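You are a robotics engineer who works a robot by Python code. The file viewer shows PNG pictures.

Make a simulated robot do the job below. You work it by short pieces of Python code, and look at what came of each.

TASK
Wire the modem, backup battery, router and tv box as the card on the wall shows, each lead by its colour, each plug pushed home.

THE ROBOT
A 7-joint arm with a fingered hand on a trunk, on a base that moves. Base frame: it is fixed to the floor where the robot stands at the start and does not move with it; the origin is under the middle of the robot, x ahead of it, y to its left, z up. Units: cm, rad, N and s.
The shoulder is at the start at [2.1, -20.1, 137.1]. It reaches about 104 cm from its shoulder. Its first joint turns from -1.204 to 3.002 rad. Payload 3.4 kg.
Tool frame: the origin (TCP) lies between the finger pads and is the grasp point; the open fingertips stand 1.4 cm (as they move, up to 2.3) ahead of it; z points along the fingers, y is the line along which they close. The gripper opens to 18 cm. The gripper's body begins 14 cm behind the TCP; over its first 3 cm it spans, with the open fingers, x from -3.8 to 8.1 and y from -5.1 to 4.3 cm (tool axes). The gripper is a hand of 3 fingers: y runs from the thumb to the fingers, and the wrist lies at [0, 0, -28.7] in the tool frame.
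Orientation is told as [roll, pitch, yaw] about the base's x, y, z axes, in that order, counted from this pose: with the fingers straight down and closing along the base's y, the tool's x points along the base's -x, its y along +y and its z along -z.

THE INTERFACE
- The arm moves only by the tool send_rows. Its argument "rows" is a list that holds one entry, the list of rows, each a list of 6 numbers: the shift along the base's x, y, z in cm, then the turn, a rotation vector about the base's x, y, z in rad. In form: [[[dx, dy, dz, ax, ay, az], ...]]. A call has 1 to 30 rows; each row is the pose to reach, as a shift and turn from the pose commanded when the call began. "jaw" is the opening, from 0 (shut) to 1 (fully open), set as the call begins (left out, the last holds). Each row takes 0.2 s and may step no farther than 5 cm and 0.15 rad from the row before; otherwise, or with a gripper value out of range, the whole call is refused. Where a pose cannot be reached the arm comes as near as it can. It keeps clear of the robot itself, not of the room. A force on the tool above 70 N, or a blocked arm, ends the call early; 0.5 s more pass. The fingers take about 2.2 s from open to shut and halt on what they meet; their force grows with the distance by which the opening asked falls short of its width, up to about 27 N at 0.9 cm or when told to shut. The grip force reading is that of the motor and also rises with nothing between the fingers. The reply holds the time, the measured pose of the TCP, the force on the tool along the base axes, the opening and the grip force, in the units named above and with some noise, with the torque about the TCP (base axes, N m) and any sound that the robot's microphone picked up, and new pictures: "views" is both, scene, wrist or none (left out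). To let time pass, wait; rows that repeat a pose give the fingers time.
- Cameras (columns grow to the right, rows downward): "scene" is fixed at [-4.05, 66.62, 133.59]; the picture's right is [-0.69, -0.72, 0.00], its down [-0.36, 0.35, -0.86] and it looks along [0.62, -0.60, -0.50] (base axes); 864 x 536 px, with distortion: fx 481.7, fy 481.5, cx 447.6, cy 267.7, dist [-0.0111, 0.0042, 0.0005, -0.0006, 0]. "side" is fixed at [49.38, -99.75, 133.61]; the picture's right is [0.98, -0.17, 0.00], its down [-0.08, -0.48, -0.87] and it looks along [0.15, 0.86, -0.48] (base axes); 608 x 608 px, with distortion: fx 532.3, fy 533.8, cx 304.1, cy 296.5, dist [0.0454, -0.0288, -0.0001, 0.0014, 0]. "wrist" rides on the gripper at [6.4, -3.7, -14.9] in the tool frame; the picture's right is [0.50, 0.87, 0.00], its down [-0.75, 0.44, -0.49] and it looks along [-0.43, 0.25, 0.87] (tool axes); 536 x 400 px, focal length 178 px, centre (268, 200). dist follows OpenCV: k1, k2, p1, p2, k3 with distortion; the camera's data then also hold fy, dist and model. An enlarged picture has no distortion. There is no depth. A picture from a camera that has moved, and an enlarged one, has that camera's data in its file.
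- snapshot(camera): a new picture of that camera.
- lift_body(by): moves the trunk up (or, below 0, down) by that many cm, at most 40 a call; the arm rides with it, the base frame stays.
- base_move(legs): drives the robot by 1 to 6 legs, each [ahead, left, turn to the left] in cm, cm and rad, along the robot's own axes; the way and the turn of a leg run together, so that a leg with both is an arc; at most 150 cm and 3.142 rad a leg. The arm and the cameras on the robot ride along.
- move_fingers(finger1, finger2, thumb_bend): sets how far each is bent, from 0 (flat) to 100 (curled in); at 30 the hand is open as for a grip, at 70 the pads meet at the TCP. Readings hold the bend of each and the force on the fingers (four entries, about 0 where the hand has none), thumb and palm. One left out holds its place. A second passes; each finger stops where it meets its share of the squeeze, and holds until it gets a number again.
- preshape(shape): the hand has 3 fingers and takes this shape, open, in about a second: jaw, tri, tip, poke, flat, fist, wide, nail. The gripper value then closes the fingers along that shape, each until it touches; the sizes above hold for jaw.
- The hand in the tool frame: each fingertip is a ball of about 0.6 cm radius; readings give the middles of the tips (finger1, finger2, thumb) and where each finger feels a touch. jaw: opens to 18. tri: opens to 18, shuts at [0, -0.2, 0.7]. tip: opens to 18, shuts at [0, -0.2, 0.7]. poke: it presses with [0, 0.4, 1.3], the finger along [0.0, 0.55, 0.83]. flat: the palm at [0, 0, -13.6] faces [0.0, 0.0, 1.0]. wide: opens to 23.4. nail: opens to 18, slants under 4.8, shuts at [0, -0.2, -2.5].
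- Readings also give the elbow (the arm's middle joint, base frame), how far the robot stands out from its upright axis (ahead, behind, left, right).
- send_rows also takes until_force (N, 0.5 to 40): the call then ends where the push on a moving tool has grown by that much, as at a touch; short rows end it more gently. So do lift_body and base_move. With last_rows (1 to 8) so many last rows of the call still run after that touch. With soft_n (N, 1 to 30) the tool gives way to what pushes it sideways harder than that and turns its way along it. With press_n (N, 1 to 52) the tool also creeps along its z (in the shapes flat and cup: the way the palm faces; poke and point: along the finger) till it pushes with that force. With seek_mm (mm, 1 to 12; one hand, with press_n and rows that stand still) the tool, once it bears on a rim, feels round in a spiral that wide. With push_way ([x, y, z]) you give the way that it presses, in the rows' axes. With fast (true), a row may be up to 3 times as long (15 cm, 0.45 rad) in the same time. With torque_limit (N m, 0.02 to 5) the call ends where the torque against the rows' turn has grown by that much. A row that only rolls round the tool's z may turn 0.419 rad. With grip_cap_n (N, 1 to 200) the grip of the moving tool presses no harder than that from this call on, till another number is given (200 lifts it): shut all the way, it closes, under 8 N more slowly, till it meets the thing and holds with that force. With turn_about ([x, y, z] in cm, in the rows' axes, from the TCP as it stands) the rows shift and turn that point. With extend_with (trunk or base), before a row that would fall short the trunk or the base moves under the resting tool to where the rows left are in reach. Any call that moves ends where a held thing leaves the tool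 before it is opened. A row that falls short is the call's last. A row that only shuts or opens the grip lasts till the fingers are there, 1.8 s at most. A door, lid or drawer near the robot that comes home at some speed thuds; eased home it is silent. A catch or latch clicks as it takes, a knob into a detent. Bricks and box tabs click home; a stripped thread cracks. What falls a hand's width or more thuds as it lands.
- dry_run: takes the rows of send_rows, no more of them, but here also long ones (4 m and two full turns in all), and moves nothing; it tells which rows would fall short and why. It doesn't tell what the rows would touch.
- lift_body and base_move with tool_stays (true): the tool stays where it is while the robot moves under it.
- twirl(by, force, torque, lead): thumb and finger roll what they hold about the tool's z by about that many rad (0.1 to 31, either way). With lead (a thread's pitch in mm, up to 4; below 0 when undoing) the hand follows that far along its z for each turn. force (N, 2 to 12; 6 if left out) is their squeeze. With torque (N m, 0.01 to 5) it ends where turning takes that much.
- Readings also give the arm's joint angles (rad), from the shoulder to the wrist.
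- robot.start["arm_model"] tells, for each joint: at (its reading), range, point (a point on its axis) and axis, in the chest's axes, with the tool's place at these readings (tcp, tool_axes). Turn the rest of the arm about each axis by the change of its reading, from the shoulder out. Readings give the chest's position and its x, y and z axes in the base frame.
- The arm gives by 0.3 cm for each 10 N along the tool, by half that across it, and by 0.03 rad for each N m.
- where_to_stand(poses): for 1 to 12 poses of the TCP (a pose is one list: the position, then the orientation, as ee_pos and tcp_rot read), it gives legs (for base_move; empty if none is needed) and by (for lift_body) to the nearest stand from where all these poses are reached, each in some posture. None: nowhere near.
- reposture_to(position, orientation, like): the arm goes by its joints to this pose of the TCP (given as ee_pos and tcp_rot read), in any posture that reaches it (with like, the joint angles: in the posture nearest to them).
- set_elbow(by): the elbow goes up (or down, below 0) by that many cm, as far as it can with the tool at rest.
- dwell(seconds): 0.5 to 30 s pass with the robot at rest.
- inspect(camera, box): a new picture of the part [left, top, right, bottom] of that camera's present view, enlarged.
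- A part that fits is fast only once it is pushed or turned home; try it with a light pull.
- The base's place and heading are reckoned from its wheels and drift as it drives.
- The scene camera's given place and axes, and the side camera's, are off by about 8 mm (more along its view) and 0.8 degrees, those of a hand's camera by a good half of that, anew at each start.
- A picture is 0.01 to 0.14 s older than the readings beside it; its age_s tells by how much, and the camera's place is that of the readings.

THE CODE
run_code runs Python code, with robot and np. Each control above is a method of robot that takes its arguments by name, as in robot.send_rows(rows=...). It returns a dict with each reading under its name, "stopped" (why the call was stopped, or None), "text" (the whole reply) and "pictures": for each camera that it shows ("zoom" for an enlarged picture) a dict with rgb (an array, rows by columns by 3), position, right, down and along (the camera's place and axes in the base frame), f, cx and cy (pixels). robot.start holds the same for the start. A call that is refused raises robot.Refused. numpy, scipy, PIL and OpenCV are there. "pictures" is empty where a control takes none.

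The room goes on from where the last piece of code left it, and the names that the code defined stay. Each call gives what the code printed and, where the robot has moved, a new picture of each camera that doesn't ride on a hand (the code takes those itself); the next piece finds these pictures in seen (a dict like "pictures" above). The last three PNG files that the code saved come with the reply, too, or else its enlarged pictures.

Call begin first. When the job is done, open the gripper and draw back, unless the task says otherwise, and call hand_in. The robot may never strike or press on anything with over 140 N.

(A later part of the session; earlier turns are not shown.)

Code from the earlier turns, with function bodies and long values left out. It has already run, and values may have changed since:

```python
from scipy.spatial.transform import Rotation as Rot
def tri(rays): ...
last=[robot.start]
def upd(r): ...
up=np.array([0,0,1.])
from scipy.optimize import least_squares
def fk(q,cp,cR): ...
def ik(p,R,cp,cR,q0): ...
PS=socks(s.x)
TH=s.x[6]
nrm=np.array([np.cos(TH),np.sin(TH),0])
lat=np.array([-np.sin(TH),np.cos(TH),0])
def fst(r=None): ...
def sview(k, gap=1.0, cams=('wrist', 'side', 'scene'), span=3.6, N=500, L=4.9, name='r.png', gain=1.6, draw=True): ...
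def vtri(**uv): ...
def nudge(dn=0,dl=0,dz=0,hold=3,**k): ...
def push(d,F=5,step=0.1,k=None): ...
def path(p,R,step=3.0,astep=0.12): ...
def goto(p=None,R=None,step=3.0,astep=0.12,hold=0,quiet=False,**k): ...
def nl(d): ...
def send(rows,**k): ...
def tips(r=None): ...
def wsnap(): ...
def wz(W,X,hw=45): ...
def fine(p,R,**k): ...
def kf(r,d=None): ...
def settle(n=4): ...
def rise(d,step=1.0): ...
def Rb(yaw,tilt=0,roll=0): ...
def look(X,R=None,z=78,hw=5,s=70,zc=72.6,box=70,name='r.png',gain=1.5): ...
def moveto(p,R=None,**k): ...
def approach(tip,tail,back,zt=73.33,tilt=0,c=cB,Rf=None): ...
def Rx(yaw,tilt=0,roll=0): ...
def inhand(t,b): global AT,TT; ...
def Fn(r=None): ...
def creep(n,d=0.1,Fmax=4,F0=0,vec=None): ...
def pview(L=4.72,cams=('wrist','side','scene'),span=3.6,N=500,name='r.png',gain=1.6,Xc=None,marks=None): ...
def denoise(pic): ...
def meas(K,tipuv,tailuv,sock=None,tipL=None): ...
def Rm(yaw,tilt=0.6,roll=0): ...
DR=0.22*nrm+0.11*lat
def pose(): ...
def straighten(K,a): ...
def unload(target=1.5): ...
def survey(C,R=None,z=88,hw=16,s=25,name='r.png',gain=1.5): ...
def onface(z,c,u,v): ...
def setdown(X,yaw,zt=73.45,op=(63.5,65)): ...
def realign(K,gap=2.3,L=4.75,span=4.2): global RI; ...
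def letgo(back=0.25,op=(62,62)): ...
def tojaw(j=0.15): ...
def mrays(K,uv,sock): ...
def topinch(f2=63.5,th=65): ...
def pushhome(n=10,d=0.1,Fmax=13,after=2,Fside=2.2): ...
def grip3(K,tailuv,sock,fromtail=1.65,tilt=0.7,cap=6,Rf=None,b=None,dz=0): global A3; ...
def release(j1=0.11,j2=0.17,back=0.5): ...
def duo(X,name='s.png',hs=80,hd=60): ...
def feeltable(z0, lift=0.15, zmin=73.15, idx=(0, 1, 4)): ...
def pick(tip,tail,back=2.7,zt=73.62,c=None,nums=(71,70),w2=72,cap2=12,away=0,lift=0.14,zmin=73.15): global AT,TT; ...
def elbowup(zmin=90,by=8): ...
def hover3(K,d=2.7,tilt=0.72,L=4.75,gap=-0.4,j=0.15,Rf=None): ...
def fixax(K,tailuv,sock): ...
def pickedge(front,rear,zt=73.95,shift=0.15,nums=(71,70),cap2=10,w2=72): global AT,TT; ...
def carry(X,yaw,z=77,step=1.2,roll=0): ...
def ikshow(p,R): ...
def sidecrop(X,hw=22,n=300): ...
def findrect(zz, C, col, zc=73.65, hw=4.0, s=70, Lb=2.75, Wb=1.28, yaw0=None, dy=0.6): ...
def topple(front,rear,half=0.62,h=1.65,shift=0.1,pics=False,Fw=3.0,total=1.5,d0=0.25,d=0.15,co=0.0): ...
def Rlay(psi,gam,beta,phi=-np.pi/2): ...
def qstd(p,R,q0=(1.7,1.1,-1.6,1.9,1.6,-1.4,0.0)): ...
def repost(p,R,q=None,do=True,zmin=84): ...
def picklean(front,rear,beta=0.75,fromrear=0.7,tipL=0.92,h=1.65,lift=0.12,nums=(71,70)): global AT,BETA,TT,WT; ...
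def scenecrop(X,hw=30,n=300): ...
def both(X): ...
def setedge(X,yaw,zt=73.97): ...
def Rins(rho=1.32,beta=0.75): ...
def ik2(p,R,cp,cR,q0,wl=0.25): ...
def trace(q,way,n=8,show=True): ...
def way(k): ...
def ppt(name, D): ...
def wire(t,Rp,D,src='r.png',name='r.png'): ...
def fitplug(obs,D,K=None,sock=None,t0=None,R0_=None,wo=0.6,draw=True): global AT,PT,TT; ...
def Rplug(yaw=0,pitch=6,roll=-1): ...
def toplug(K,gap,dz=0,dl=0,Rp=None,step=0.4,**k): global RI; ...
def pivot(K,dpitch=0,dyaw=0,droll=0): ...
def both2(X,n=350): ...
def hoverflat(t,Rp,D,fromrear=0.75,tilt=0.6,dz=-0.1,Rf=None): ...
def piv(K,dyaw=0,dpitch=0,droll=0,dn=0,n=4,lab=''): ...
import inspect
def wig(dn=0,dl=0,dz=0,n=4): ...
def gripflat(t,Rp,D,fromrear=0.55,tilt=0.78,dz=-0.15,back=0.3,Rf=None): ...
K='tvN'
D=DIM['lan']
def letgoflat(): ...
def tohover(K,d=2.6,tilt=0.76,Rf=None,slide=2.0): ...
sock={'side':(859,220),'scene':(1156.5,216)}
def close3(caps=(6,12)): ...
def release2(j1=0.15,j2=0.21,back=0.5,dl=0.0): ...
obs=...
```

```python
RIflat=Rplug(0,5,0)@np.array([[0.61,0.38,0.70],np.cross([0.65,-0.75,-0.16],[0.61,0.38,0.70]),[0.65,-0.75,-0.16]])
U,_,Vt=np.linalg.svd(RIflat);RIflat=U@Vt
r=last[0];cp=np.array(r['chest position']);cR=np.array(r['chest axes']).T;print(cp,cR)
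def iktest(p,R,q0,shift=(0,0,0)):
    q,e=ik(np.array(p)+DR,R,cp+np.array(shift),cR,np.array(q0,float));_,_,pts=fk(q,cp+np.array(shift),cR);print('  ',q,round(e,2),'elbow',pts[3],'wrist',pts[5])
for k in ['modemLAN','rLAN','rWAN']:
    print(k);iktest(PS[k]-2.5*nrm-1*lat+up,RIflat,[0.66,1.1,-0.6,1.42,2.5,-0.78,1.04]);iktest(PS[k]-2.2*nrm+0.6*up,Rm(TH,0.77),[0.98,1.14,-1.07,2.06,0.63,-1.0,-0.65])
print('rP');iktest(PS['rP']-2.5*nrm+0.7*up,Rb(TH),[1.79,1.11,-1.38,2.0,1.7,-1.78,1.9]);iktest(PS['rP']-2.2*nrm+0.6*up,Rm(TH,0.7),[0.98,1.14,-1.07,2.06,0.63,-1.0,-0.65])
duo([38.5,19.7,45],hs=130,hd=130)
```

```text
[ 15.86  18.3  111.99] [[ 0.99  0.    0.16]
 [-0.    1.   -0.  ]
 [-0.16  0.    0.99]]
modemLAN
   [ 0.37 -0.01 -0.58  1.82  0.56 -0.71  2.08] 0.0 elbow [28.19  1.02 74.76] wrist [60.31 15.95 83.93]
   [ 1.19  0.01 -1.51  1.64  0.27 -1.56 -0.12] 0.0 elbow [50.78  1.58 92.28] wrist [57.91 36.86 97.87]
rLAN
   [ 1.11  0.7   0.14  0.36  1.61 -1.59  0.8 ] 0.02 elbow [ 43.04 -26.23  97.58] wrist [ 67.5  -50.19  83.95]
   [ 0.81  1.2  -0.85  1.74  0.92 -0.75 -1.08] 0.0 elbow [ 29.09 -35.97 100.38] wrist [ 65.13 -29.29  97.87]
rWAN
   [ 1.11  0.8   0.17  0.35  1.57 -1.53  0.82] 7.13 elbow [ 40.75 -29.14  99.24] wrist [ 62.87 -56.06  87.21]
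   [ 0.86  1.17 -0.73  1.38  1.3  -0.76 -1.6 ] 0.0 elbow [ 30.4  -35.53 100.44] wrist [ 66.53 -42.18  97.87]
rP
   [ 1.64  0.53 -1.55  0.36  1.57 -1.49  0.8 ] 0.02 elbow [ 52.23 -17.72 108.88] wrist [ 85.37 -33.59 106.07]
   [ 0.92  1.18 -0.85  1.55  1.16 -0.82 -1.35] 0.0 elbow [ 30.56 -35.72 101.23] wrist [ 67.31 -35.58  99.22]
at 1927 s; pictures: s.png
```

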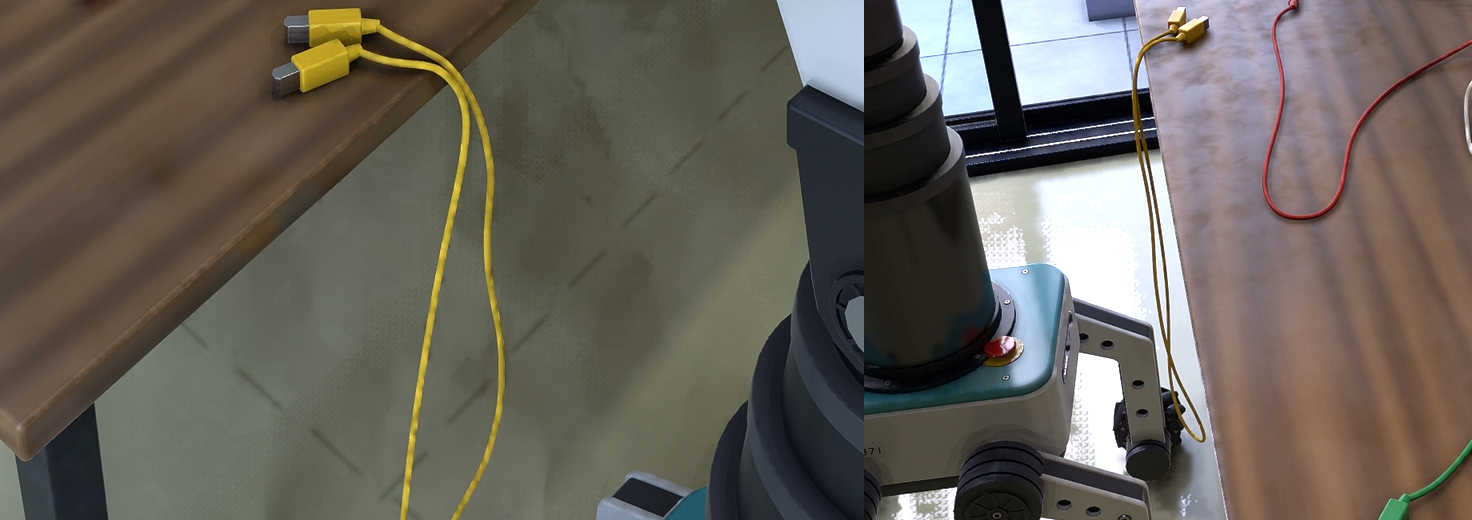

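```python
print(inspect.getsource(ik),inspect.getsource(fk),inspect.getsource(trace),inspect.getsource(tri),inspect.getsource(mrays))
RG=np.array(robot.start['arm_model']['range'])
def scan(p,R,q0,shift=(0,0,0),q1s=np.arange(0.2,1.9,0.2)):
    c=cp+np.array(shift,float);q=np.array(q0,float)
    for q1 in q1s:
        def f(x):
            P,Rr,_=fk(np.r_[q1,x],c,cR);return np.r_[P-(np.array(p)+DR),20*Rot.from_matrix(Rr@R.T).as_rotvec()]
        s=least_squares(f,np.clip(q[1:],RG[1:,0]+.01,RG[1:,1]-.01),bounds=(RG[1:,0],RG[1:,1]));q=np.r_[q1,s.x];_,_,pts=fk(q,c,cR)
        if np.linalg.norm(s.fun)<0.3: print('  ',q,'elbow',pts[3].round(0),'wrist',pts[5].round(0))
Rt=Rins(1.25,0.92)
for sh in [(0,0,0),(-2,10,0),(-3,20,0)]:
    print(sh);scan(PS['modemLAN']-2.5*nrm-0.8*lat+up,Rt,[0.37,0,-0.58,1.82,0.56,-0.71,2.08],sh)
```

```text
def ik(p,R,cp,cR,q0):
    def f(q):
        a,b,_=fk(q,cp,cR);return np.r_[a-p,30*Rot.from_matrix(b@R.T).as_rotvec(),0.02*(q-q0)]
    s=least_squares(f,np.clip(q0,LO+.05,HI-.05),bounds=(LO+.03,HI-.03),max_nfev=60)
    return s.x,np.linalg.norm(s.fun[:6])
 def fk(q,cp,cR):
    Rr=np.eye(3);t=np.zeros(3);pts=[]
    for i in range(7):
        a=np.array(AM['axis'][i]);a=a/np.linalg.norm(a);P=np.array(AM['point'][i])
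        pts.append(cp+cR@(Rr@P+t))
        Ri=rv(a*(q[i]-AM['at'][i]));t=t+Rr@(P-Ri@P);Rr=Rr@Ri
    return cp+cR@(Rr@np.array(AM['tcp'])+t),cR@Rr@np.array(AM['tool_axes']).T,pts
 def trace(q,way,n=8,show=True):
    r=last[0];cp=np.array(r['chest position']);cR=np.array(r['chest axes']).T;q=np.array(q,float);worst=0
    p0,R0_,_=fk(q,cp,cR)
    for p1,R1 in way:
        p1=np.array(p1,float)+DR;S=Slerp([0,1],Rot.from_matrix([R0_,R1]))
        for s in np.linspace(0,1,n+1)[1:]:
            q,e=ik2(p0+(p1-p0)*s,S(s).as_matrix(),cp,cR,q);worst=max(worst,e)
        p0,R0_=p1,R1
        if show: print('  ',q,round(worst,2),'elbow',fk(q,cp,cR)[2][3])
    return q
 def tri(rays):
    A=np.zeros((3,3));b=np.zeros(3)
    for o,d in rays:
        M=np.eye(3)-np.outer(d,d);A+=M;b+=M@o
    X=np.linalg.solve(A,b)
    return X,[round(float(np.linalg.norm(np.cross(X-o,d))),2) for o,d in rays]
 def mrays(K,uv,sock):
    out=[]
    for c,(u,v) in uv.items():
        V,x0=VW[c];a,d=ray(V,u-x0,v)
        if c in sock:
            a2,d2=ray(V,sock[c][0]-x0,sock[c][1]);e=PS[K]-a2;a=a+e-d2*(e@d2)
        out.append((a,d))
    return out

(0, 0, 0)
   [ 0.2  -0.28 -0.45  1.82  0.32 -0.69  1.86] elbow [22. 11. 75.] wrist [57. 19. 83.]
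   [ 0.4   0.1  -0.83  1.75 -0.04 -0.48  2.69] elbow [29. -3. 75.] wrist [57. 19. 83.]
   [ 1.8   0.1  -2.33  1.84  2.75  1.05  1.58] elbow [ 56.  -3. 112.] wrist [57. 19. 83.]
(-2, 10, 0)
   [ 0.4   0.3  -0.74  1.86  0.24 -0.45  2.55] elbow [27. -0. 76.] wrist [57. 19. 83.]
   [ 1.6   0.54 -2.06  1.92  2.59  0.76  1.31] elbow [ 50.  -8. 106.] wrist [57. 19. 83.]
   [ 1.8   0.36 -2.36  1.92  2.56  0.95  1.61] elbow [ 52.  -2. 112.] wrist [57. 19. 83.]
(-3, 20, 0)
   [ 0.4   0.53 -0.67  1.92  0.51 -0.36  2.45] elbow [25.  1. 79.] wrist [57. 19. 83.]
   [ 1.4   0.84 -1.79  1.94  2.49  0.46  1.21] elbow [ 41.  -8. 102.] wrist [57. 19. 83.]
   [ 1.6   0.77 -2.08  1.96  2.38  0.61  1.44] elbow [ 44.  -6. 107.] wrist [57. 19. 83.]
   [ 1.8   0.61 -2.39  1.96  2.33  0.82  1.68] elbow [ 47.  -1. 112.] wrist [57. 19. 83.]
at 1927 s; pictures: none, as the robot has not moved
```

```python
moveto(np.array([58,-10,95.]),Rb(1.2));moveto(np.array([58,-45,88.]),Rb(1.3));print(last[0]['joint angles'],last[0]['elbow'])
zz,C,im=look([56,-48],Rb(1.3),z=79,zc=73.7,hw=5,s=80)
fr,re_=findrect(zz,C,'green',zc=73.7,hw=4,yaw0=-1.85);print(fr,re_,last[0]['joint angles'],last[0]['elbow'])
```

```text
t 1930.3 p [58.19, -10.21, 94.91] e [-0.003, 0.005, -1.448] F [-0.9, 0.1, 0.5] w 18.15 gf 0.1 ff [0.1, 0.0, 0.0, 0.0, 0.1, 0.1] stop None
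t 1933.2 p [58.22, -44.58, 88.13] e [0.006, 0.002, -1.356] F [-0.2, -0.7, -0.1] w 18.15 gf 0.1 ff [0.0, 0.0, 0.1, 0.1, 0.0, 0.1] stop None
[1.55, 1.532, -1.257, 1.7, 1.58, -1.707, -0.051] [21.88, -39.83, 112.49]
t 1937.4 p [60.03, -52.18, 79.06] e [0.0, -0.007, -1.348] F [-0.7, -0.2, 0.9] w 18.15 gf 0.0 ff [0.0, 0.1, 0.0, 0.0, 0.0, 0.0] stop None
body [ 55.24 -46.93] len 3.02 wid 1.32 yaw -2.129
[ 54.45 -48.21] [ 56.04 -45.65] [1.412, 1.44, -1.314, 1.386, 1.527, -1.51, -0.283] [24.99, -39.37, 110.44]
at 1937 s; pictures: scene, side, r.png
```

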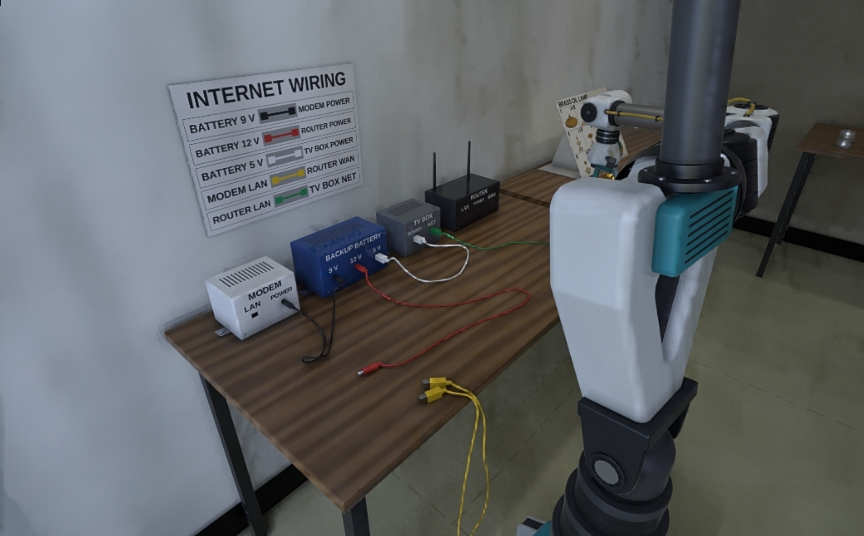

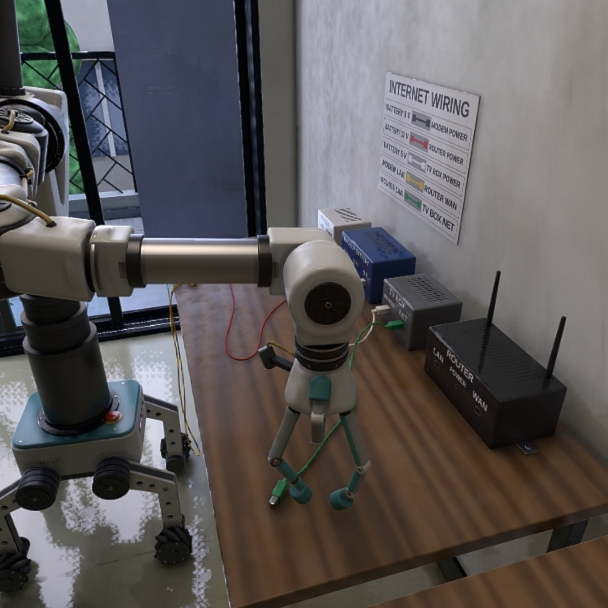

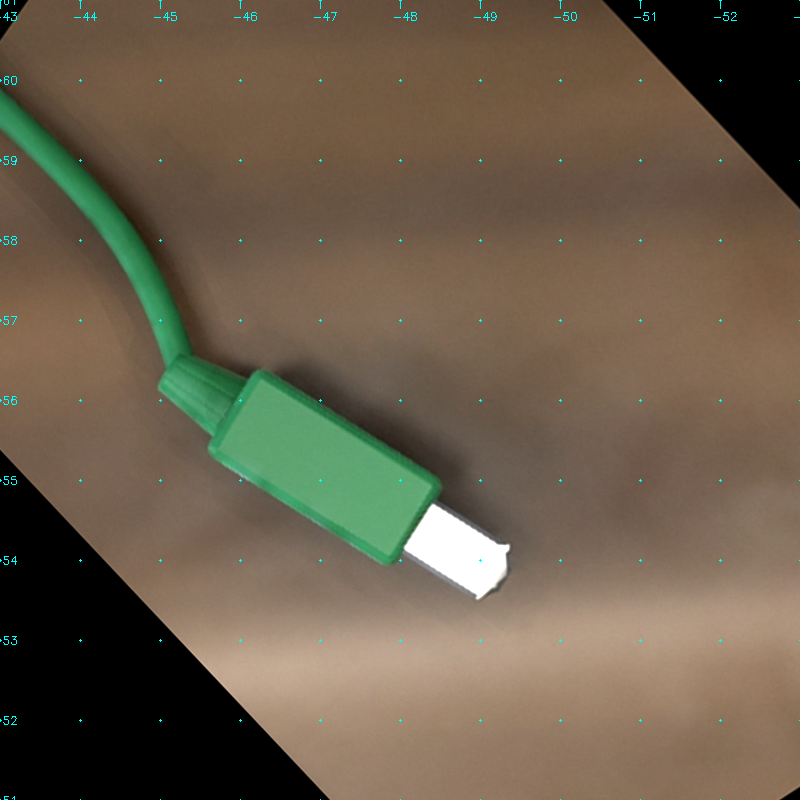

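```python
a=(fr-re_)/np.linalg.norm(fr-re_);re_=fr-2.75*a
pickedge(re_,fr,zt=73.98,shift=0.0)
PI=np.pi
for X,h in [((55,-46.5),-2.13),((49,-41),-2.13),((44,-33),-2.0)]:
    carry(X,h+PI,76.3)
print(Fn(),last[0]['joint angles'])
for X,h in [((50,-33),-1.1),((59,-32),-0.3),((66,-31),0.2)]:
    carry(X,h+PI,76.2)
print(last[0]['joint angles'],last[0]['elbow'])
duo([66,-24,74],hs=110,hd=130)
```

```text
t 1942.3 p [55.51, -46.18, 73.95] e [-0.002, -0.003, -1.641] F [-0.3, -1.2, 0.3] w 18.15 gf 0.0 ff [0.0, 0.0, 0.1, 0.0, 0.1, 0.0] stop None
   [100.0, 63.0, 65.0] [[-2.55, -1.36, -18.71], [-1.98, 1.13, 0.83], [-0.06, -1.76, 0.74]] [0.0, 0.0, 0.1, 0.0, 0.1, 0.0] None F [-0.3, -1.2, 0.3] [55.51, -46.18, 73.95]
   [100.0, 65.0, 70.0] [[-2.55, -1.36, -18.71], [-1.3, 1.02, 0.94], [-0.04, -0.71, 0.68]] [0.0, 3.8, 0.0, 0.0, 3.9, 0.0] [None, [-1.04, 0.66, 0.84], [-0.13, -0.38, 0.79]] F [-0.2, 0.3, 1.8] [55.51, -46.18, 73.98]
t 1946.0 p [55.67, -46.36, 74.91] e [-0.002, -0.003, -1.641] F [-0.5, -0.5, 0.1] w 18.11 gf 3.4 ff [0.1, 3.7, 0.0, 0.0, 3.8, 0.0] stop None
   [100.0, 65.0, 70.0] [[-2.55, -1.36, -18.71], [-1.3, 1.02, 0.94], [-0.04, -0.71, 0.68]] [0.1, 3.7, 0.0, 0.0, 3.8, 0.0] [None, [-1.03, 0.74, 0.87], [-0.24, -0.3, 0.83]] F [-0.5, -0.5, 0.1] [55.67, -46.36, 74.91]
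   [100.0, 66.0, 70.0] [[-2.55, -1.36, -18.71], [-1.25, 0.92, 0.85], [0.04, -0.85, 0.78]] [0.0, 5.4, 0.0, 0.0, 5.2, 0.1] [None, [-1.05, 0.64, 0.8], [-0.2, -0.37, 0.79]] F [0.4, -0.1, 0.2] [55.68, -46.35, 74.92]
t 1948.6 p [55.39, -45.7, 76.81] e [-0.001, -0.003, -1.641] F [-0.7, 0.2, -0.5] w 18.18 gf 5.7 ff [0.0, 5.5, 0.1, 0.0, 5.5, 0.1] stop None
   [100.0, 65.0, 70.0] [[-2.55, -1.36, -18.71], [-1.38, 1.05, 0.9], [0.01, -0.68, 0.83]] [0.0, 5.5, 0.1, 0.0, 5.5, 0.1] [None, [-1.18, 0.65, 0.9], [-0.28, -0.25, 0.76]] F [-0.7, 0.2, -0.5] [55.39, -45.7, 76.81]
t 1950.5 p [49.42, -40.19, 77.04] e [0.0, 0.008, -1.642] F [-0.1, 0.3, 0.1] w 18.18 gf 5.5 ff [0.1, 5.4, 0.1, 0.1, 5.5, 0.0] stop None
   [100.0, 65.0, 70.0] [[-2.55, -1.36, -18.71], [-1.38, 1.05, 0.9], [-0.02, -0.59, 0.8]] [0.1, 5.4, 0.1, 0.1, 5.5, 0.0] [None, [-1.16, 0.57, 0.87], [-0.3, -0.28, 0.79]] F [-0.1, 0.3, 0.1] [49.42, -40.19, 77.04]
t 1952.5 p [44.33, -32.33, 77.07] e [0.002, -0.002, -1.507] F [-0.4, -0.1, -0.6] w 18.18 gf 5.5 ff [0.1, 5.5, 0.0, 0.1, 5.6, 0.0] stop None
   [100.0, 65.0, 70.0] [[-2.55, -1.36, -18.71], [-1.38, 1.05, 0.9], [-0.02, -0.59, 0.8]] [0.1, 5.5, 0.0, 0.1, 5.6, 0.0] [None, [-1.19, 0.6, 0.91], [-0.31, -0.33, 0.77]] F [-0.4, -0.1, -0.6] [44.33, -32.33, 77.07]
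[-0.41 -0.06 -0.6 ] [1.351, 1.864, -1.496, 2.346, 1.443, -1.306, 0.436]
t 1955.1 p [49.87, -32.44, 77.0] e [0.003, -0.002, -0.612] F [0.3, -0.3, 0.5] w 18.18 gf 5.0 ff [0.0, 5.6, 0.0, 0.1, 5.5, 0.0] stop None
   [100.0, 65.0, 70.0] [[-2.55, -1.36, -18.71], [-1.38, 1.05, 0.9], [-0.02, -0.59, 0.8]] [0.0, 5.6, 0.0, 0.1, 5.5, 0.0] [None, [-1.09, 0.65, 0.9], [-0.29, -0.32, 0.86]] F [0.3, -0.3, 0.5] [49.87, -32.44, 77.0]
t 1957.4 p [58.6, -31.76, 77.05] e [-0.002, -0.004, 0.193] F [0.2, 0.0, 0.4] w 18.18 gf 6.1 ff [0.0, 5.4, 0.1, 0.0, 5.5, 0.0] stop None
   [100.0, 65.0, 70.0] [[-2.55, -1.36, -18.71], [-1.38, 1.05, 0.9], [-0.02, -0.59, 0.8]] [0.0, 5.4, 0.1, 0.0, 5.5, 0.0] [None, [-1.1, 0.55, 0.87], [-0.3, -0.34, 0.7]] F [0.2, 0.0, 0.4] [58.6, -31.76, 77.05]
t 1959.2 p [65.65, -31.02, 76.85] e [0.0, 0.0, 0.69] F [-1.1, 0.2, 0.2] w 18.18 gf 5.7 ff [0.0, 5.5, 0.1, 0.0, 5.5, 0.0] stop None
   [100.0, 65.0, 70.0] [[-2.55, -1.36, -18.71], [-1.38, 1.05, 0.9], [-0.02, -0.59, 0.8]] [0.0, 5.5, 0.1, 0.0, 5.5, 0.0] [None, [-1.1, 0.64, 0.95], [-0.3, -0.3, 0.87]] F [-1.1, 0.2, 0.2] [65.65, -31.02, 76.85]
[1.386, 1.304, -1.36, 1.782, 1.463, -1.489, -1.791] [29.36, -37.84, 109.05]
at 1959 s; pictures: scene, side, s.png
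```

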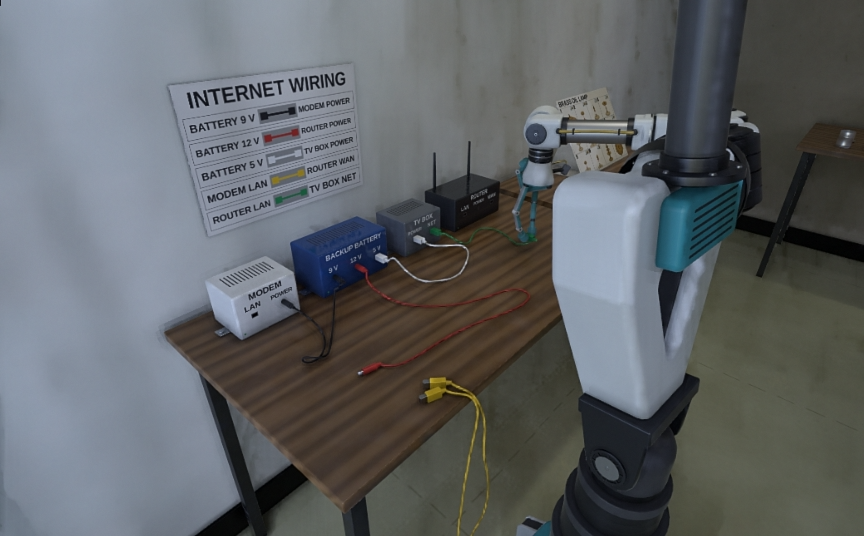

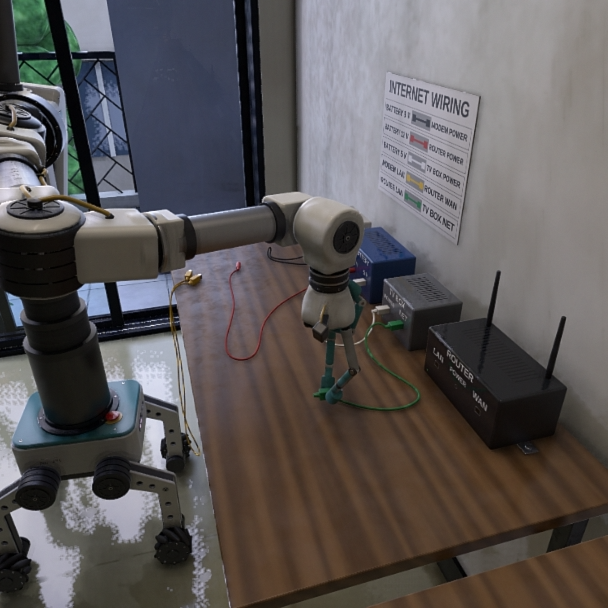

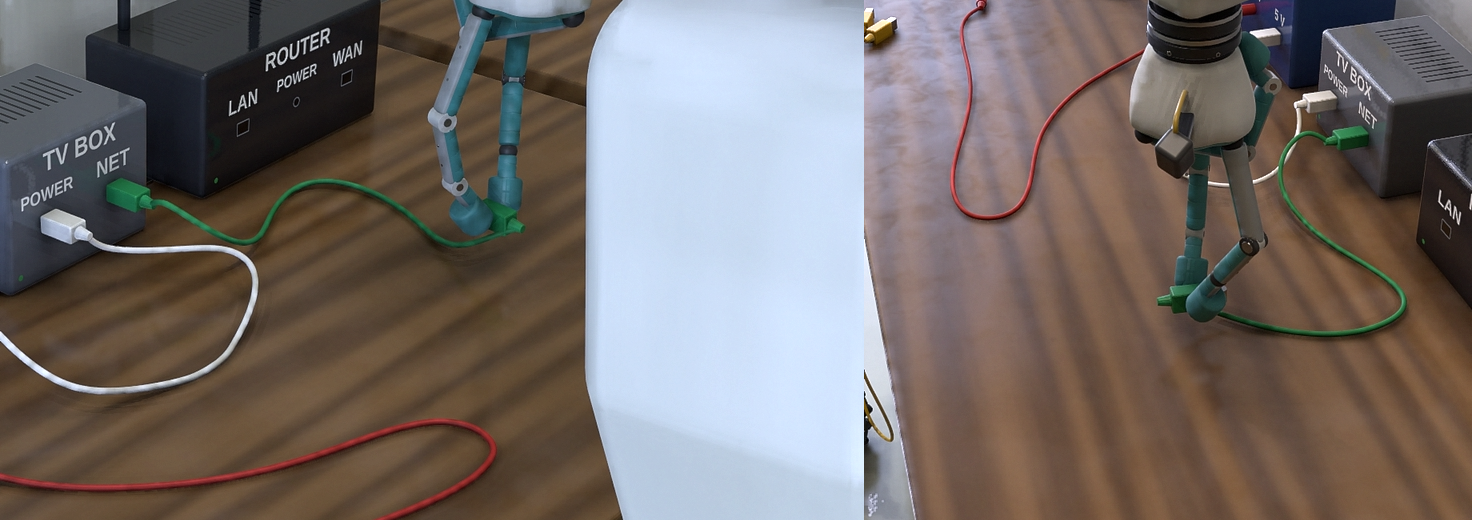

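```python
for X,h in [((56,-29),-0.5),((47,-26),-1.3),((42.5,-25),-1.6)]:
    carry(X,h+PI,76.5);upd(robot.dwell(seconds=0.5));print(Fn())
duo([62,-22,74],hs=110,hd=130)
```

```text
t 1961.5 p [55.6, -28.77, 77.15] e [0.004, 0.005, -0.007] F [-0.3, 0.8, 0.7] w 18.18 gf 5.3 ff [0.0, 5.5, 0.0, 0.1, 5.5, 0.0] stop None
   [100.0, 65.0, 70.0] [[-2.55, -1.36, -18.71], [-1.38, 1.05, 0.9], [-0.02, -0.59, 0.8]] [0.0, 5.5, 0.0, 0.1, 5.5, 0.0] [None, [-1.07, 0.66, 0.93], [-0.32, -0.27, 0.82]] F [-0.3, 0.8, 0.7] [55.6, -28.77, 77.15]
[0.23 0.04 0.04]
t 1964.4 p [46.88, -25.41, 77.1] e [0.0, -0.003, -0.814] F [0.3, -0.2, 0.3] w 18.18 gf 5.8 ff [0.1, 5.5, 0.0, 0.0, 5.5, 0.0] stop None
   [100.0, 65.0, 70.0] [[-2.55, -1.36, -18.71], [-1.38, 1.05, 0.9], [-0.02, -0.59, 0.8]] [0.1, 5.5, 0.0, 0.0, 5.5, 0.0] [None, [-1.09, 0.63, 0.91], [-0.29, -0.25, 0.82]] F [0.3, -0.2, 0.3] [46.88, -25.41, 77.1]
[ 0.15  0.04 -0.04]
['out of reach, approached as far as the arm can: row 4 (row 4: joint 4 at its end (1 is at the shoulder); short by 0.8 cm and 0.052 rad)']
t 1966.2 p [43.3, -24.63, 77.22] e [-0.003, 0.0, -1.053] F [0.6, -0.2, -0.3] w 18.18 gf 5.4 ff [0.0, 5.6, 0.1, 0.1, 5.5, 0.0] stop None
   [100.0, 65.0, 70.0] [[-2.55, -1.36, -18.71], [-1.38, 1.05, 0.9], [-0.02, -0.59, 0.8]] [0.0, 5.6, 0.1, 0.1, 5.5, 0.0] [None, [-1.04, 0.63, 0.84], [-0.36, -0.21, 0.77]] F [0.6, -0.2, -0.3] [43.3, -24.63, 77.22]
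[ 0.06 -0.11 -0.42]
at 1967 s; pictures: scene, side, s.png
```

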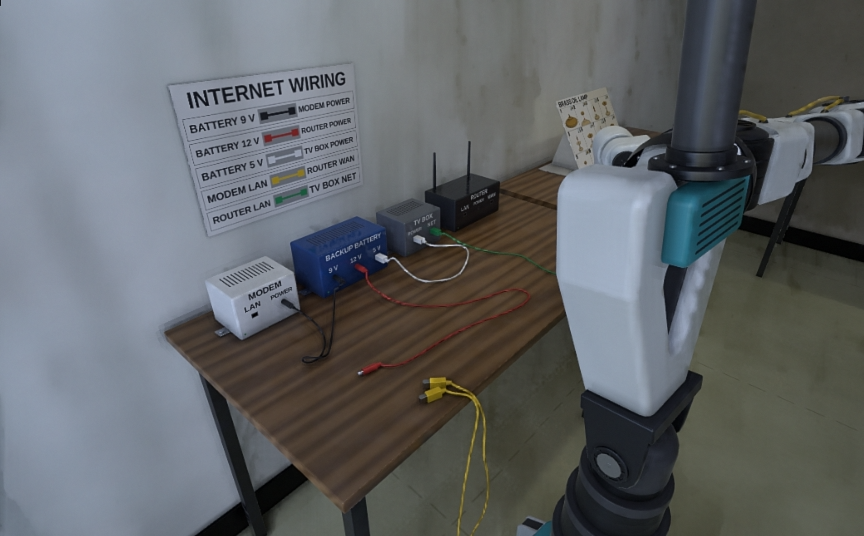

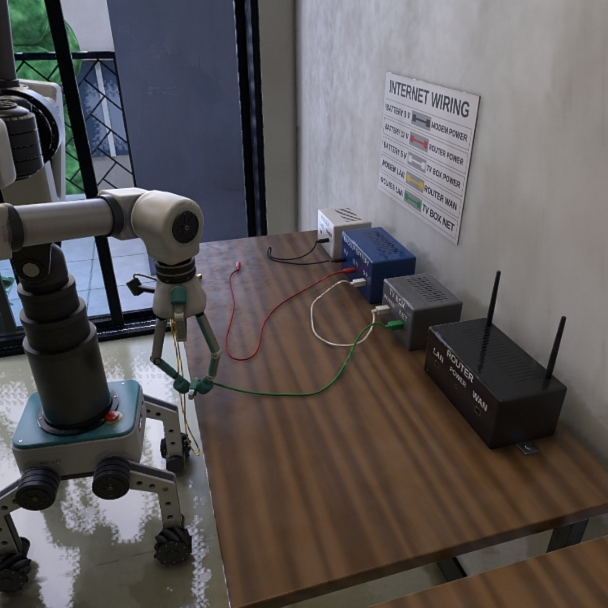

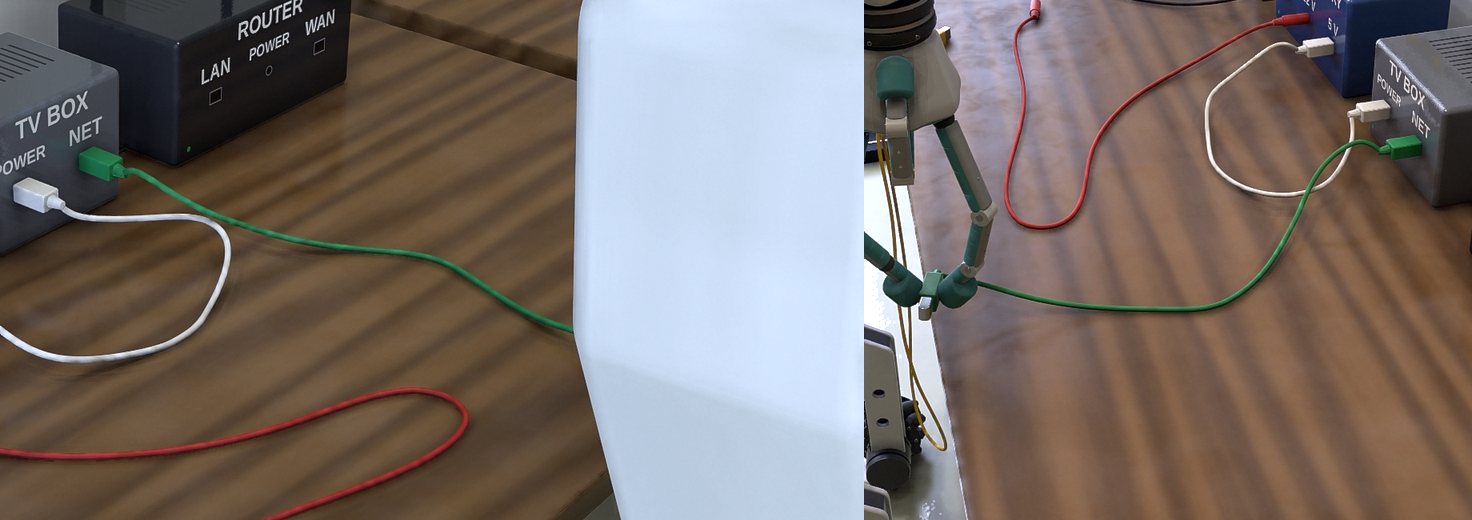

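```python
for X,h in [((46,-35),-1.3),((53,-43),-0.9),((61,-46.5),-0.3),((68,-45),0.3),((72.5,-40),0.7)]:
    carry(X,h+PI,76.0)
print(last[0]['joint angles'],last[0]['elbow'])
duo([68,-30,74],hs=110,hd=130)
```

```text
t 1969.2 p [45.82, -34.32, 76.84] e [-0.004, -0.001, -0.813] F [-0.5, -0.2, -0.2] w 18.18 gf 5.7 ff [0.1, 5.5, 0.0, 0.0, 5.5, 0.0] stop None
   [100.0, 65.0, 70.0] [[-2.55, -1.36, -18.71], [-1.38, 1.05, 0.9], [-0.02, -0.59, 0.8]] [0.1, 5.5, 0.0, 0.0, 5.5, 0.0] [None, [-1.17, 0.6, 0.89], [-0.35, -0.32, 0.84]] F [-0.5, -0.2, -0.2] [45.82, -34.32, 76.84]
t 1971.6 p [52.65, -42.7, 76.62] e [0.002, 0.004, -0.41] F [0.6, -0.7, 0.2] w 18.18 gf 5.5 ff [0.0, 5.4, 0.0, 0.1, 5.5, 0.0] stop None
   [100.0, 65.0, 70.0] [[-2.55, -1.36, -18.71], [-1.38, 1.05, 0.9], [-0.02, -0.59, 0.8]] [0.0, 5.4, 0.0, 0.1, 5.5, 0.0] [None, [-1.07, 0.61, 0.95], [-0.28, -0.27, 0.74]] F [0.6, -0.7, 0.2] [52.65, -42.7, 76.62]
t 1973.8 p [60.65, -46.37, 76.56] e [0.005, 0.001, 0.193] F [0.3, 0.7, 0.2] w 18.18 gf 5.6 ff [0.0, 5.6, 0.0, 0.0, 5.5, 0.0] stop None
   [100.0, 65.0, 70.0] [[-2.55, -1.36, -18.71], [-1.38, 1.05, 0.9], [-0.02, -0.59, 0.8]] [0.0, 5.6, 0.0, 0.0, 5.5, 0.0] [None, [-1.1, 0.62, 0.86], [-0.27, -0.26, 0.77]] F [0.3, 0.7, 0.2] [60.65, -46.37, 76.56]
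t 1975.7 p [67.74, -45.27, 76.59] e [-0.001, -0.003, 0.784] F [0.0, -0.1, 0.0] w 18.18 gf 5.2 ff [0.0, 5.5, 0.0, 0.0, 5.6, 0.0] stop None
   [100.0, 65.0, 70.0] [[-2.55, -1.36, -18.71], [-1.38, 1.05, 0.9], [-0.02, -0.59, 0.8]] [0.0, 5.5, 0.0, 0.0, 5.6, 0.0] [None, [-1.13, 0.6, 0.88], [-0.31, -0.25, 0.69]] F [0.0, -0.1, 0.0] [67.74, -45.27, 76.59]
t 1977.5 p [72.37, -40.37, 76.66] e [-0.003, -0.002, 1.195] F [0.1, -0.6, 0.8] w 18.18 gf 5.3 ff [0.1, 5.5, 0.0, 0.0, 5.6, 0.0] stop None
   [100.0, 65.0, 70.0] [[-2.55, -1.36, -18.71], [-1.38, 1.05, 0.9], [-0.02, -0.59, 0.8]] [0.1, 5.5, 0.0, 0.0, 5.6, 0.0] [None, [-1.05, 0.61, 0.9], [-0.34, -0.23, 0.84]] F [0.1, -0.6, 0.8] [72.37, -40.37, 76.66]
[1.625, 1.143, -1.616, 1.299, 1.562, -1.433, -2.613] [35.75, -35.46, 110.54]
at 1977 s; pictures: scene, side, s.png
```

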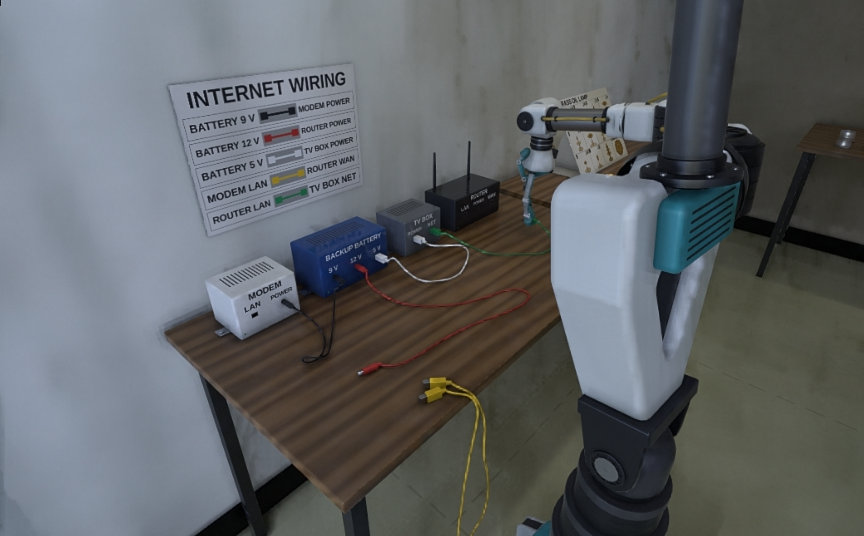

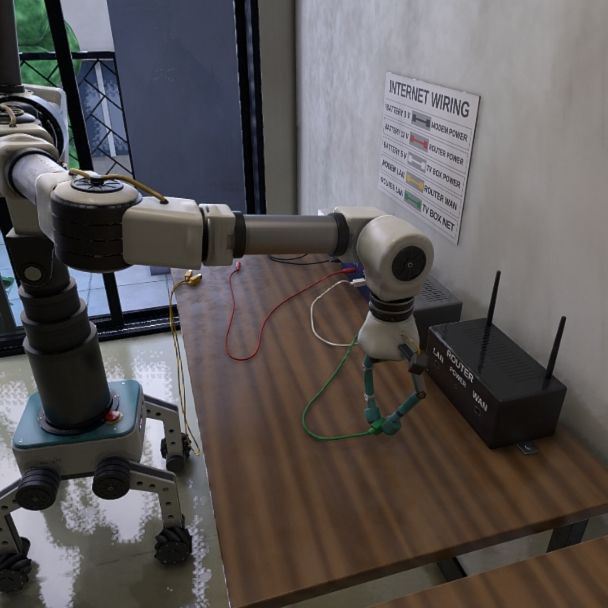

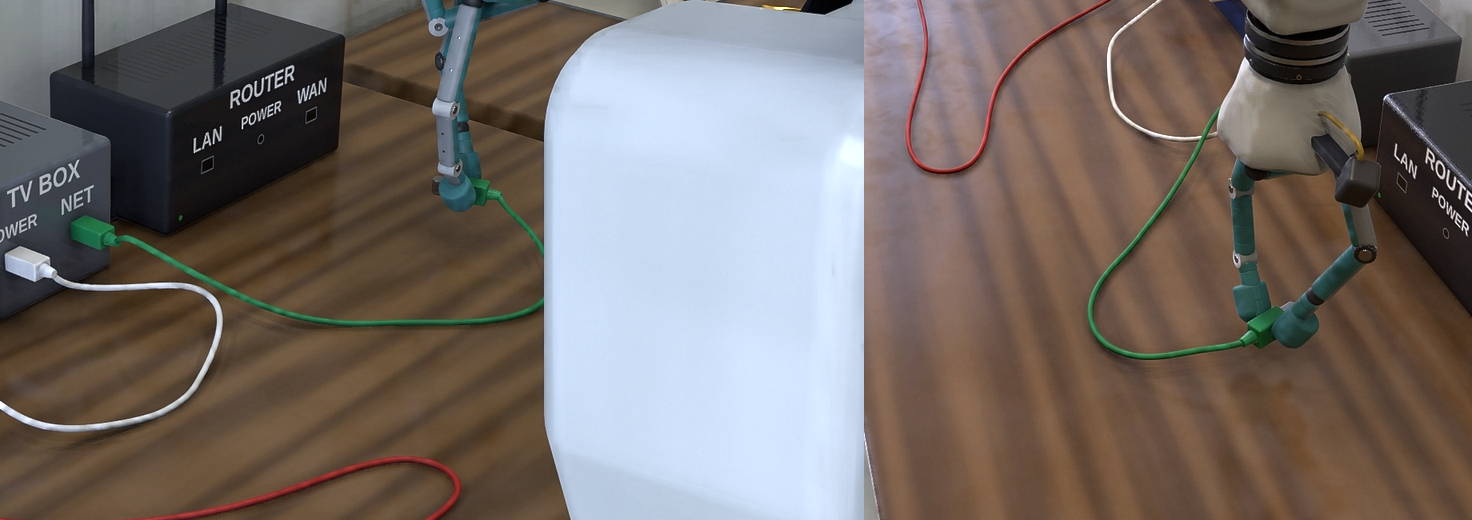

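```python
carry((75,-35),0.7+PI,76.0)
setedge((76,-30.5),0.6+PI,zt=74.02)
rise(8,step=2)
moveto(np.array([62,-15,92.]),Rb(2.5));moveto(np.array([56,20,88.]),Rb(1.5));print(last[0]['joint angles'],last[0]['elbow'])
zz,C,im=look([55,29],Rb(1.5),z=78,zc=72.6,hw=5,s=80)
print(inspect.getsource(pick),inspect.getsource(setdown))
```

```text
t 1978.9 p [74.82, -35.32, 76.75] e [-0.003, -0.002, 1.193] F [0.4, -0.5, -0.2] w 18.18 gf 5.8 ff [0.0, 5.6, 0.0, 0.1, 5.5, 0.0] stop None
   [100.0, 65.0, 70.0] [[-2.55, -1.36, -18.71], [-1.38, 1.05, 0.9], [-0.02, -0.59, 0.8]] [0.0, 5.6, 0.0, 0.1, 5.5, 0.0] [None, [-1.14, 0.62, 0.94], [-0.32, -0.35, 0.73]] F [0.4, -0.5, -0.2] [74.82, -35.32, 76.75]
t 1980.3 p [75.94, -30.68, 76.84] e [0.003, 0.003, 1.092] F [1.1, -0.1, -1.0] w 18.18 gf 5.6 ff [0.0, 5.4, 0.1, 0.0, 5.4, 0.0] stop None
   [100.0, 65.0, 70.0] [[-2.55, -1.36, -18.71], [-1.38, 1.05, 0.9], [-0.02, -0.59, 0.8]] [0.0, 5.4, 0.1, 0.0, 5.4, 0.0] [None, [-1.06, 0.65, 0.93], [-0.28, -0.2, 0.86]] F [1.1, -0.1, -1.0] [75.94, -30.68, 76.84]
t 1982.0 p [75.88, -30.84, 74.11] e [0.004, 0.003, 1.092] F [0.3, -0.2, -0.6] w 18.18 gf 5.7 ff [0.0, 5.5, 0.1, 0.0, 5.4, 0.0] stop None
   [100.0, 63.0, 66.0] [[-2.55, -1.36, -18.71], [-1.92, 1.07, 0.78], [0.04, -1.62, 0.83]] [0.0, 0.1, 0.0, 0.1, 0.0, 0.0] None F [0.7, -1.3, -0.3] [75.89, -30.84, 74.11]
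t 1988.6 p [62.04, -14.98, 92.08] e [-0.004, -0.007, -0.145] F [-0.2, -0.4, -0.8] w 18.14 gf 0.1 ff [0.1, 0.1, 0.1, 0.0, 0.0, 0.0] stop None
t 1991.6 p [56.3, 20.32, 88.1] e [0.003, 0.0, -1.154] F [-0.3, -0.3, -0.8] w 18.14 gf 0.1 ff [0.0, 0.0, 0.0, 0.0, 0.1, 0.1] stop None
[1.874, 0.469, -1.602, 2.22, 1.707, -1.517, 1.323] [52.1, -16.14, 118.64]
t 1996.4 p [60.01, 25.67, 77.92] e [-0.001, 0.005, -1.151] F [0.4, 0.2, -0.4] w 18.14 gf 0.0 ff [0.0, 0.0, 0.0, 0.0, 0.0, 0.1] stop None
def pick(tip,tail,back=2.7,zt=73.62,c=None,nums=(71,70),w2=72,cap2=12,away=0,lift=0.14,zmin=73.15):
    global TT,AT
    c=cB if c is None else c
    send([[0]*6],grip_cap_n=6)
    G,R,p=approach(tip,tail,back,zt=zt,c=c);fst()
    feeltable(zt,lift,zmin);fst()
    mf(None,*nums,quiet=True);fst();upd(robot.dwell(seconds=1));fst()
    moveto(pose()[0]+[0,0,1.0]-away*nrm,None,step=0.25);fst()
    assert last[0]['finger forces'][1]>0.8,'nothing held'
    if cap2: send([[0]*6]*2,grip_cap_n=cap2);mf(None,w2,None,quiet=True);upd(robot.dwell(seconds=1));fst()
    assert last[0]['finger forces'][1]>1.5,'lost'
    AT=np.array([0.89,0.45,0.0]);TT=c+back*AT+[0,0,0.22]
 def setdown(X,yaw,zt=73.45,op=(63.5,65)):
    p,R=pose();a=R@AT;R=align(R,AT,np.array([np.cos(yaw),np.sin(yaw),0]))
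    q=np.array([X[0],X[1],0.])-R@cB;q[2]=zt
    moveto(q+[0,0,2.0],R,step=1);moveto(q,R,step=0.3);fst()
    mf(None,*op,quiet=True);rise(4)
at 1996 s; pictures: scene, side, r.png
```

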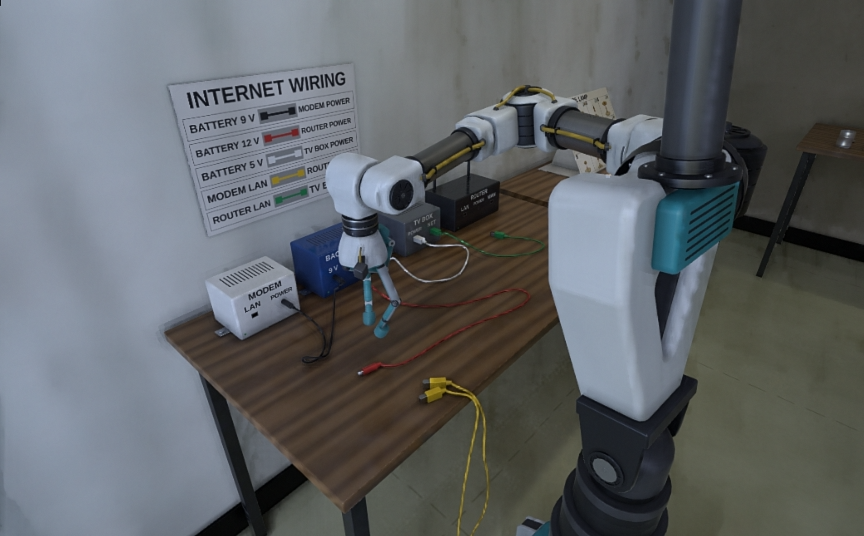

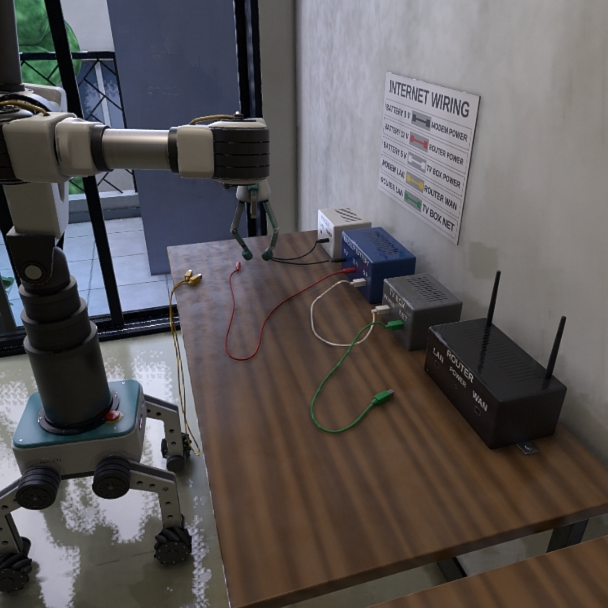

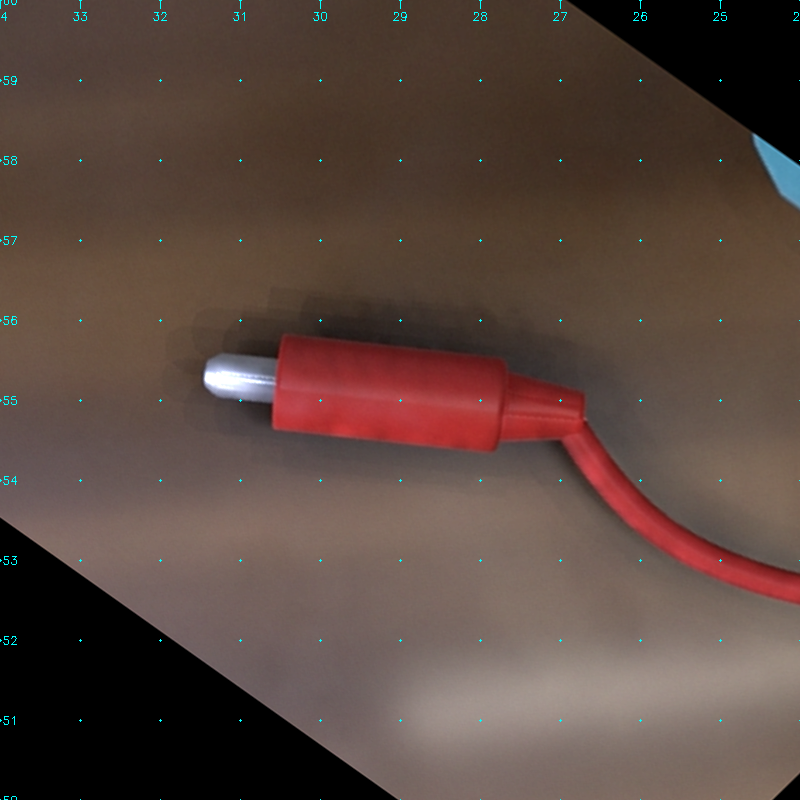

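```python
pick((55.3,31.47),(54.8,26.7),back=2.7,zt=73.68)
carry((54.5,26),1.47,82,step=1.5)
carry((53,12),1.3,93,step=1.5)
carry((51,-8),1.0,100,step=1.5)
carry((50,-26),0.6,99,step=1.5)
print(last[0]['joint angles'],last[0]['elbow'])
```

```text
t 2001.6 p [55.21, 29.4, 73.71] e [-0.007, -0.003, -1.188] F [0.1, -0.3, 0.0] w 18.14 gf 0.0 ff [0.1, 0.1, 0.1, 0.0, 0.0, 0.1] stop None
   [100.0, 63.0, 65.0] [[-2.55, -1.36, -18.71], [-1.92, 1.07, 0.78], [-0.03, -1.72, 0.72]] [0.1, 0.1, 0.1, 0.0, 0.0, 0.1] None F [0.1, -0.3, 0.0] [55.21, 29.4, 73.71]
  table felt at 73.38 1.2 [None, None, [-0.04, -1.88, 1.5]]
   [100.0, 63.0, 65.0] [[-2.55, -1.36, -18.71], [-1.94, 1.1, 0.77], [0.05, -1.74, 0.71]] [0.0, 0.0, 0.0, 0.0, 0.1, 0.0] None F [0.5, 0.5, 0.8] [55.07, 29.54, 73.47]
   [100.0, 66.0, 70.0] [[-2.55, -1.36, -18.71], [-1.24, 0.86, 0.67], [0.06, -0.8, 0.84]] [0.1, 3.0, 0.0, 0.0, 2.9, 0.1] [None, [-1.04, 0.52, 0.84], [-0.19, -0.46, 0.94]] F [-1.2, -0.2, 0.5] [55.07, 29.53, 73.48]
   [100.0, 66.0, 70.0] [[-2.55, -1.36, -18.71], [-1.3, 0.89, 0.79], [0.02, -0.58, 0.68]] [0.0, 3.5, 0.0, 0.1, 3.5, 0.0] [None, [-0.99, 0.64, 0.81], [-0.23, -0.32, 0.84]] F [-0.1, 0.6, 0.1] [55.08, 29.53, 73.48]
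t 2008.7 p [55.31, 29.52, 74.47] e [-0.007, -0.003, -1.188] F [0.6, -0.3, -0.3] w 18.15 gf 3.0 ff [0.1, 3.5, 0.0, 0.0, 3.3, 0.0] stop None
   [100.0, 66.0, 70.0] [[-2.55, -1.36, -18.71], [-1.3, 0.89, 0.79], [0.02, -0.58, 0.68]] [0.1, 3.5, 0.0, 0.0, 3.3, 0.0] [None, [-0.98, 0.58, 0.97], [-0.37, -0.34, 0.76]] F [0.6, -0.3, -0.3] [55.31, 29.52, 74.47]
   [100.0, 67.0, 69.0] [[-2.55, -1.36, -18.71], [-1.16, 0.93, 0.78], [-0.07, -0.82, 0.77]] [0.0, 5.3, 0.0, 0.0, 5.3, 0.1] [None, [-0.87, 0.48, 0.89], [-0.17, -0.34, 0.81]] F [-0.2, 0.0, -0.7] [55.32, 29.52, 74.48]
t 2013.2 p [54.61, 26.51, 82.69] e [0.003, -0.001, -1.174] F [0.3, 1.5, -1.0] w 18.12 gf 4.6 ff [0.0, 5.2, 0.0, 0.1, 5.2, 0.0] stop None
   [100.0, 67.0, 69.0] [[-2.55, -1.36, -18.71], [-1.16, 0.93, 0.78], [0.07, -0.69, 0.76]] [0.0, 5.2, 0.0, 0.1, 5.2, 0.0] [None, [-0.82, 0.51, 0.94], [-0.2, -0.39, 0.81]] F [0.3, 1.5, -1.0] [54.61, 26.51, 82.69]
t 2016.2 p [53.15, 12.79, 93.65] e [0.0, 0.0, -1.347] F [-0.2, -0.1, 0.2] w 18.11 gf 4.9 ff [0.1, 5.0, 0.0, 0.1, 5.3, 0.0] stop None
   [100.0, 67.0, 69.0] [[-2.55, -1.36, -18.71], [-1.16, 0.93, 0.78], [0.07, -0.69, 0.76]] [0.1, 5.0, 0.0, 0.1, 5.3, 0.0] [None, [-0.89, 0.54, 0.86], [-0.18, -0.41, 0.87]] F [-0.2, -0.1, 0.2] [53.15, 12.79, 93.65]
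t 2019.8 p [51.42, -7.29, 100.61] e [-0.003, 0.002, -1.654] F [-0.7, -0.7, -0.2] w 18.11 gf 4.7 ff [0.1, 4.8, 0.1, 0.0, 5.1, 0.0] stop None
   [100.0, 67.0, 69.0] [[-2.55, -1.36, -18.71], [-1.16, 0.93, 0.78], [0.07, -0.69, 0.76]] [0.1, 4.8, 0.1, 0.0, 5.1, 0.0] [None, [-0.87, 0.48, 0.85], [-0.21, -0.44, 0.75]] F [-0.7, -0.7, -0.2] [51.42, -7.29, 100.61]
t 2023.6 p [50.69, -25.28, 99.75] e [0.006, -0.01, -2.055] F [0.3, 0.4, 0.2] w 18.11 gf 4.9 ff [0.0, 4.8, 0.0, 0.0, 4.9, 0.0] stop None
   [100.0, 67.0, 69.0] [[-2.55, -1.36, -18.71], [-1.16, 0.93, 0.78], [0.07, -0.69, 0.76]] [0.0, 4.8, 0.0, 0.0, 4.9, 0.0] [None, [-0.92, 0.61, 0.91], [-0.22, -0.41, 0.72]] F [0.3, 0.4, 0.2] [50.69, -25.28, 99.75]
[2.0, 1.548, -1.349, 2.257, 1.902, -1.965, 1.251] [20.34, -39.73, 114.4]
at 2024 s; pictures: scene, side
```

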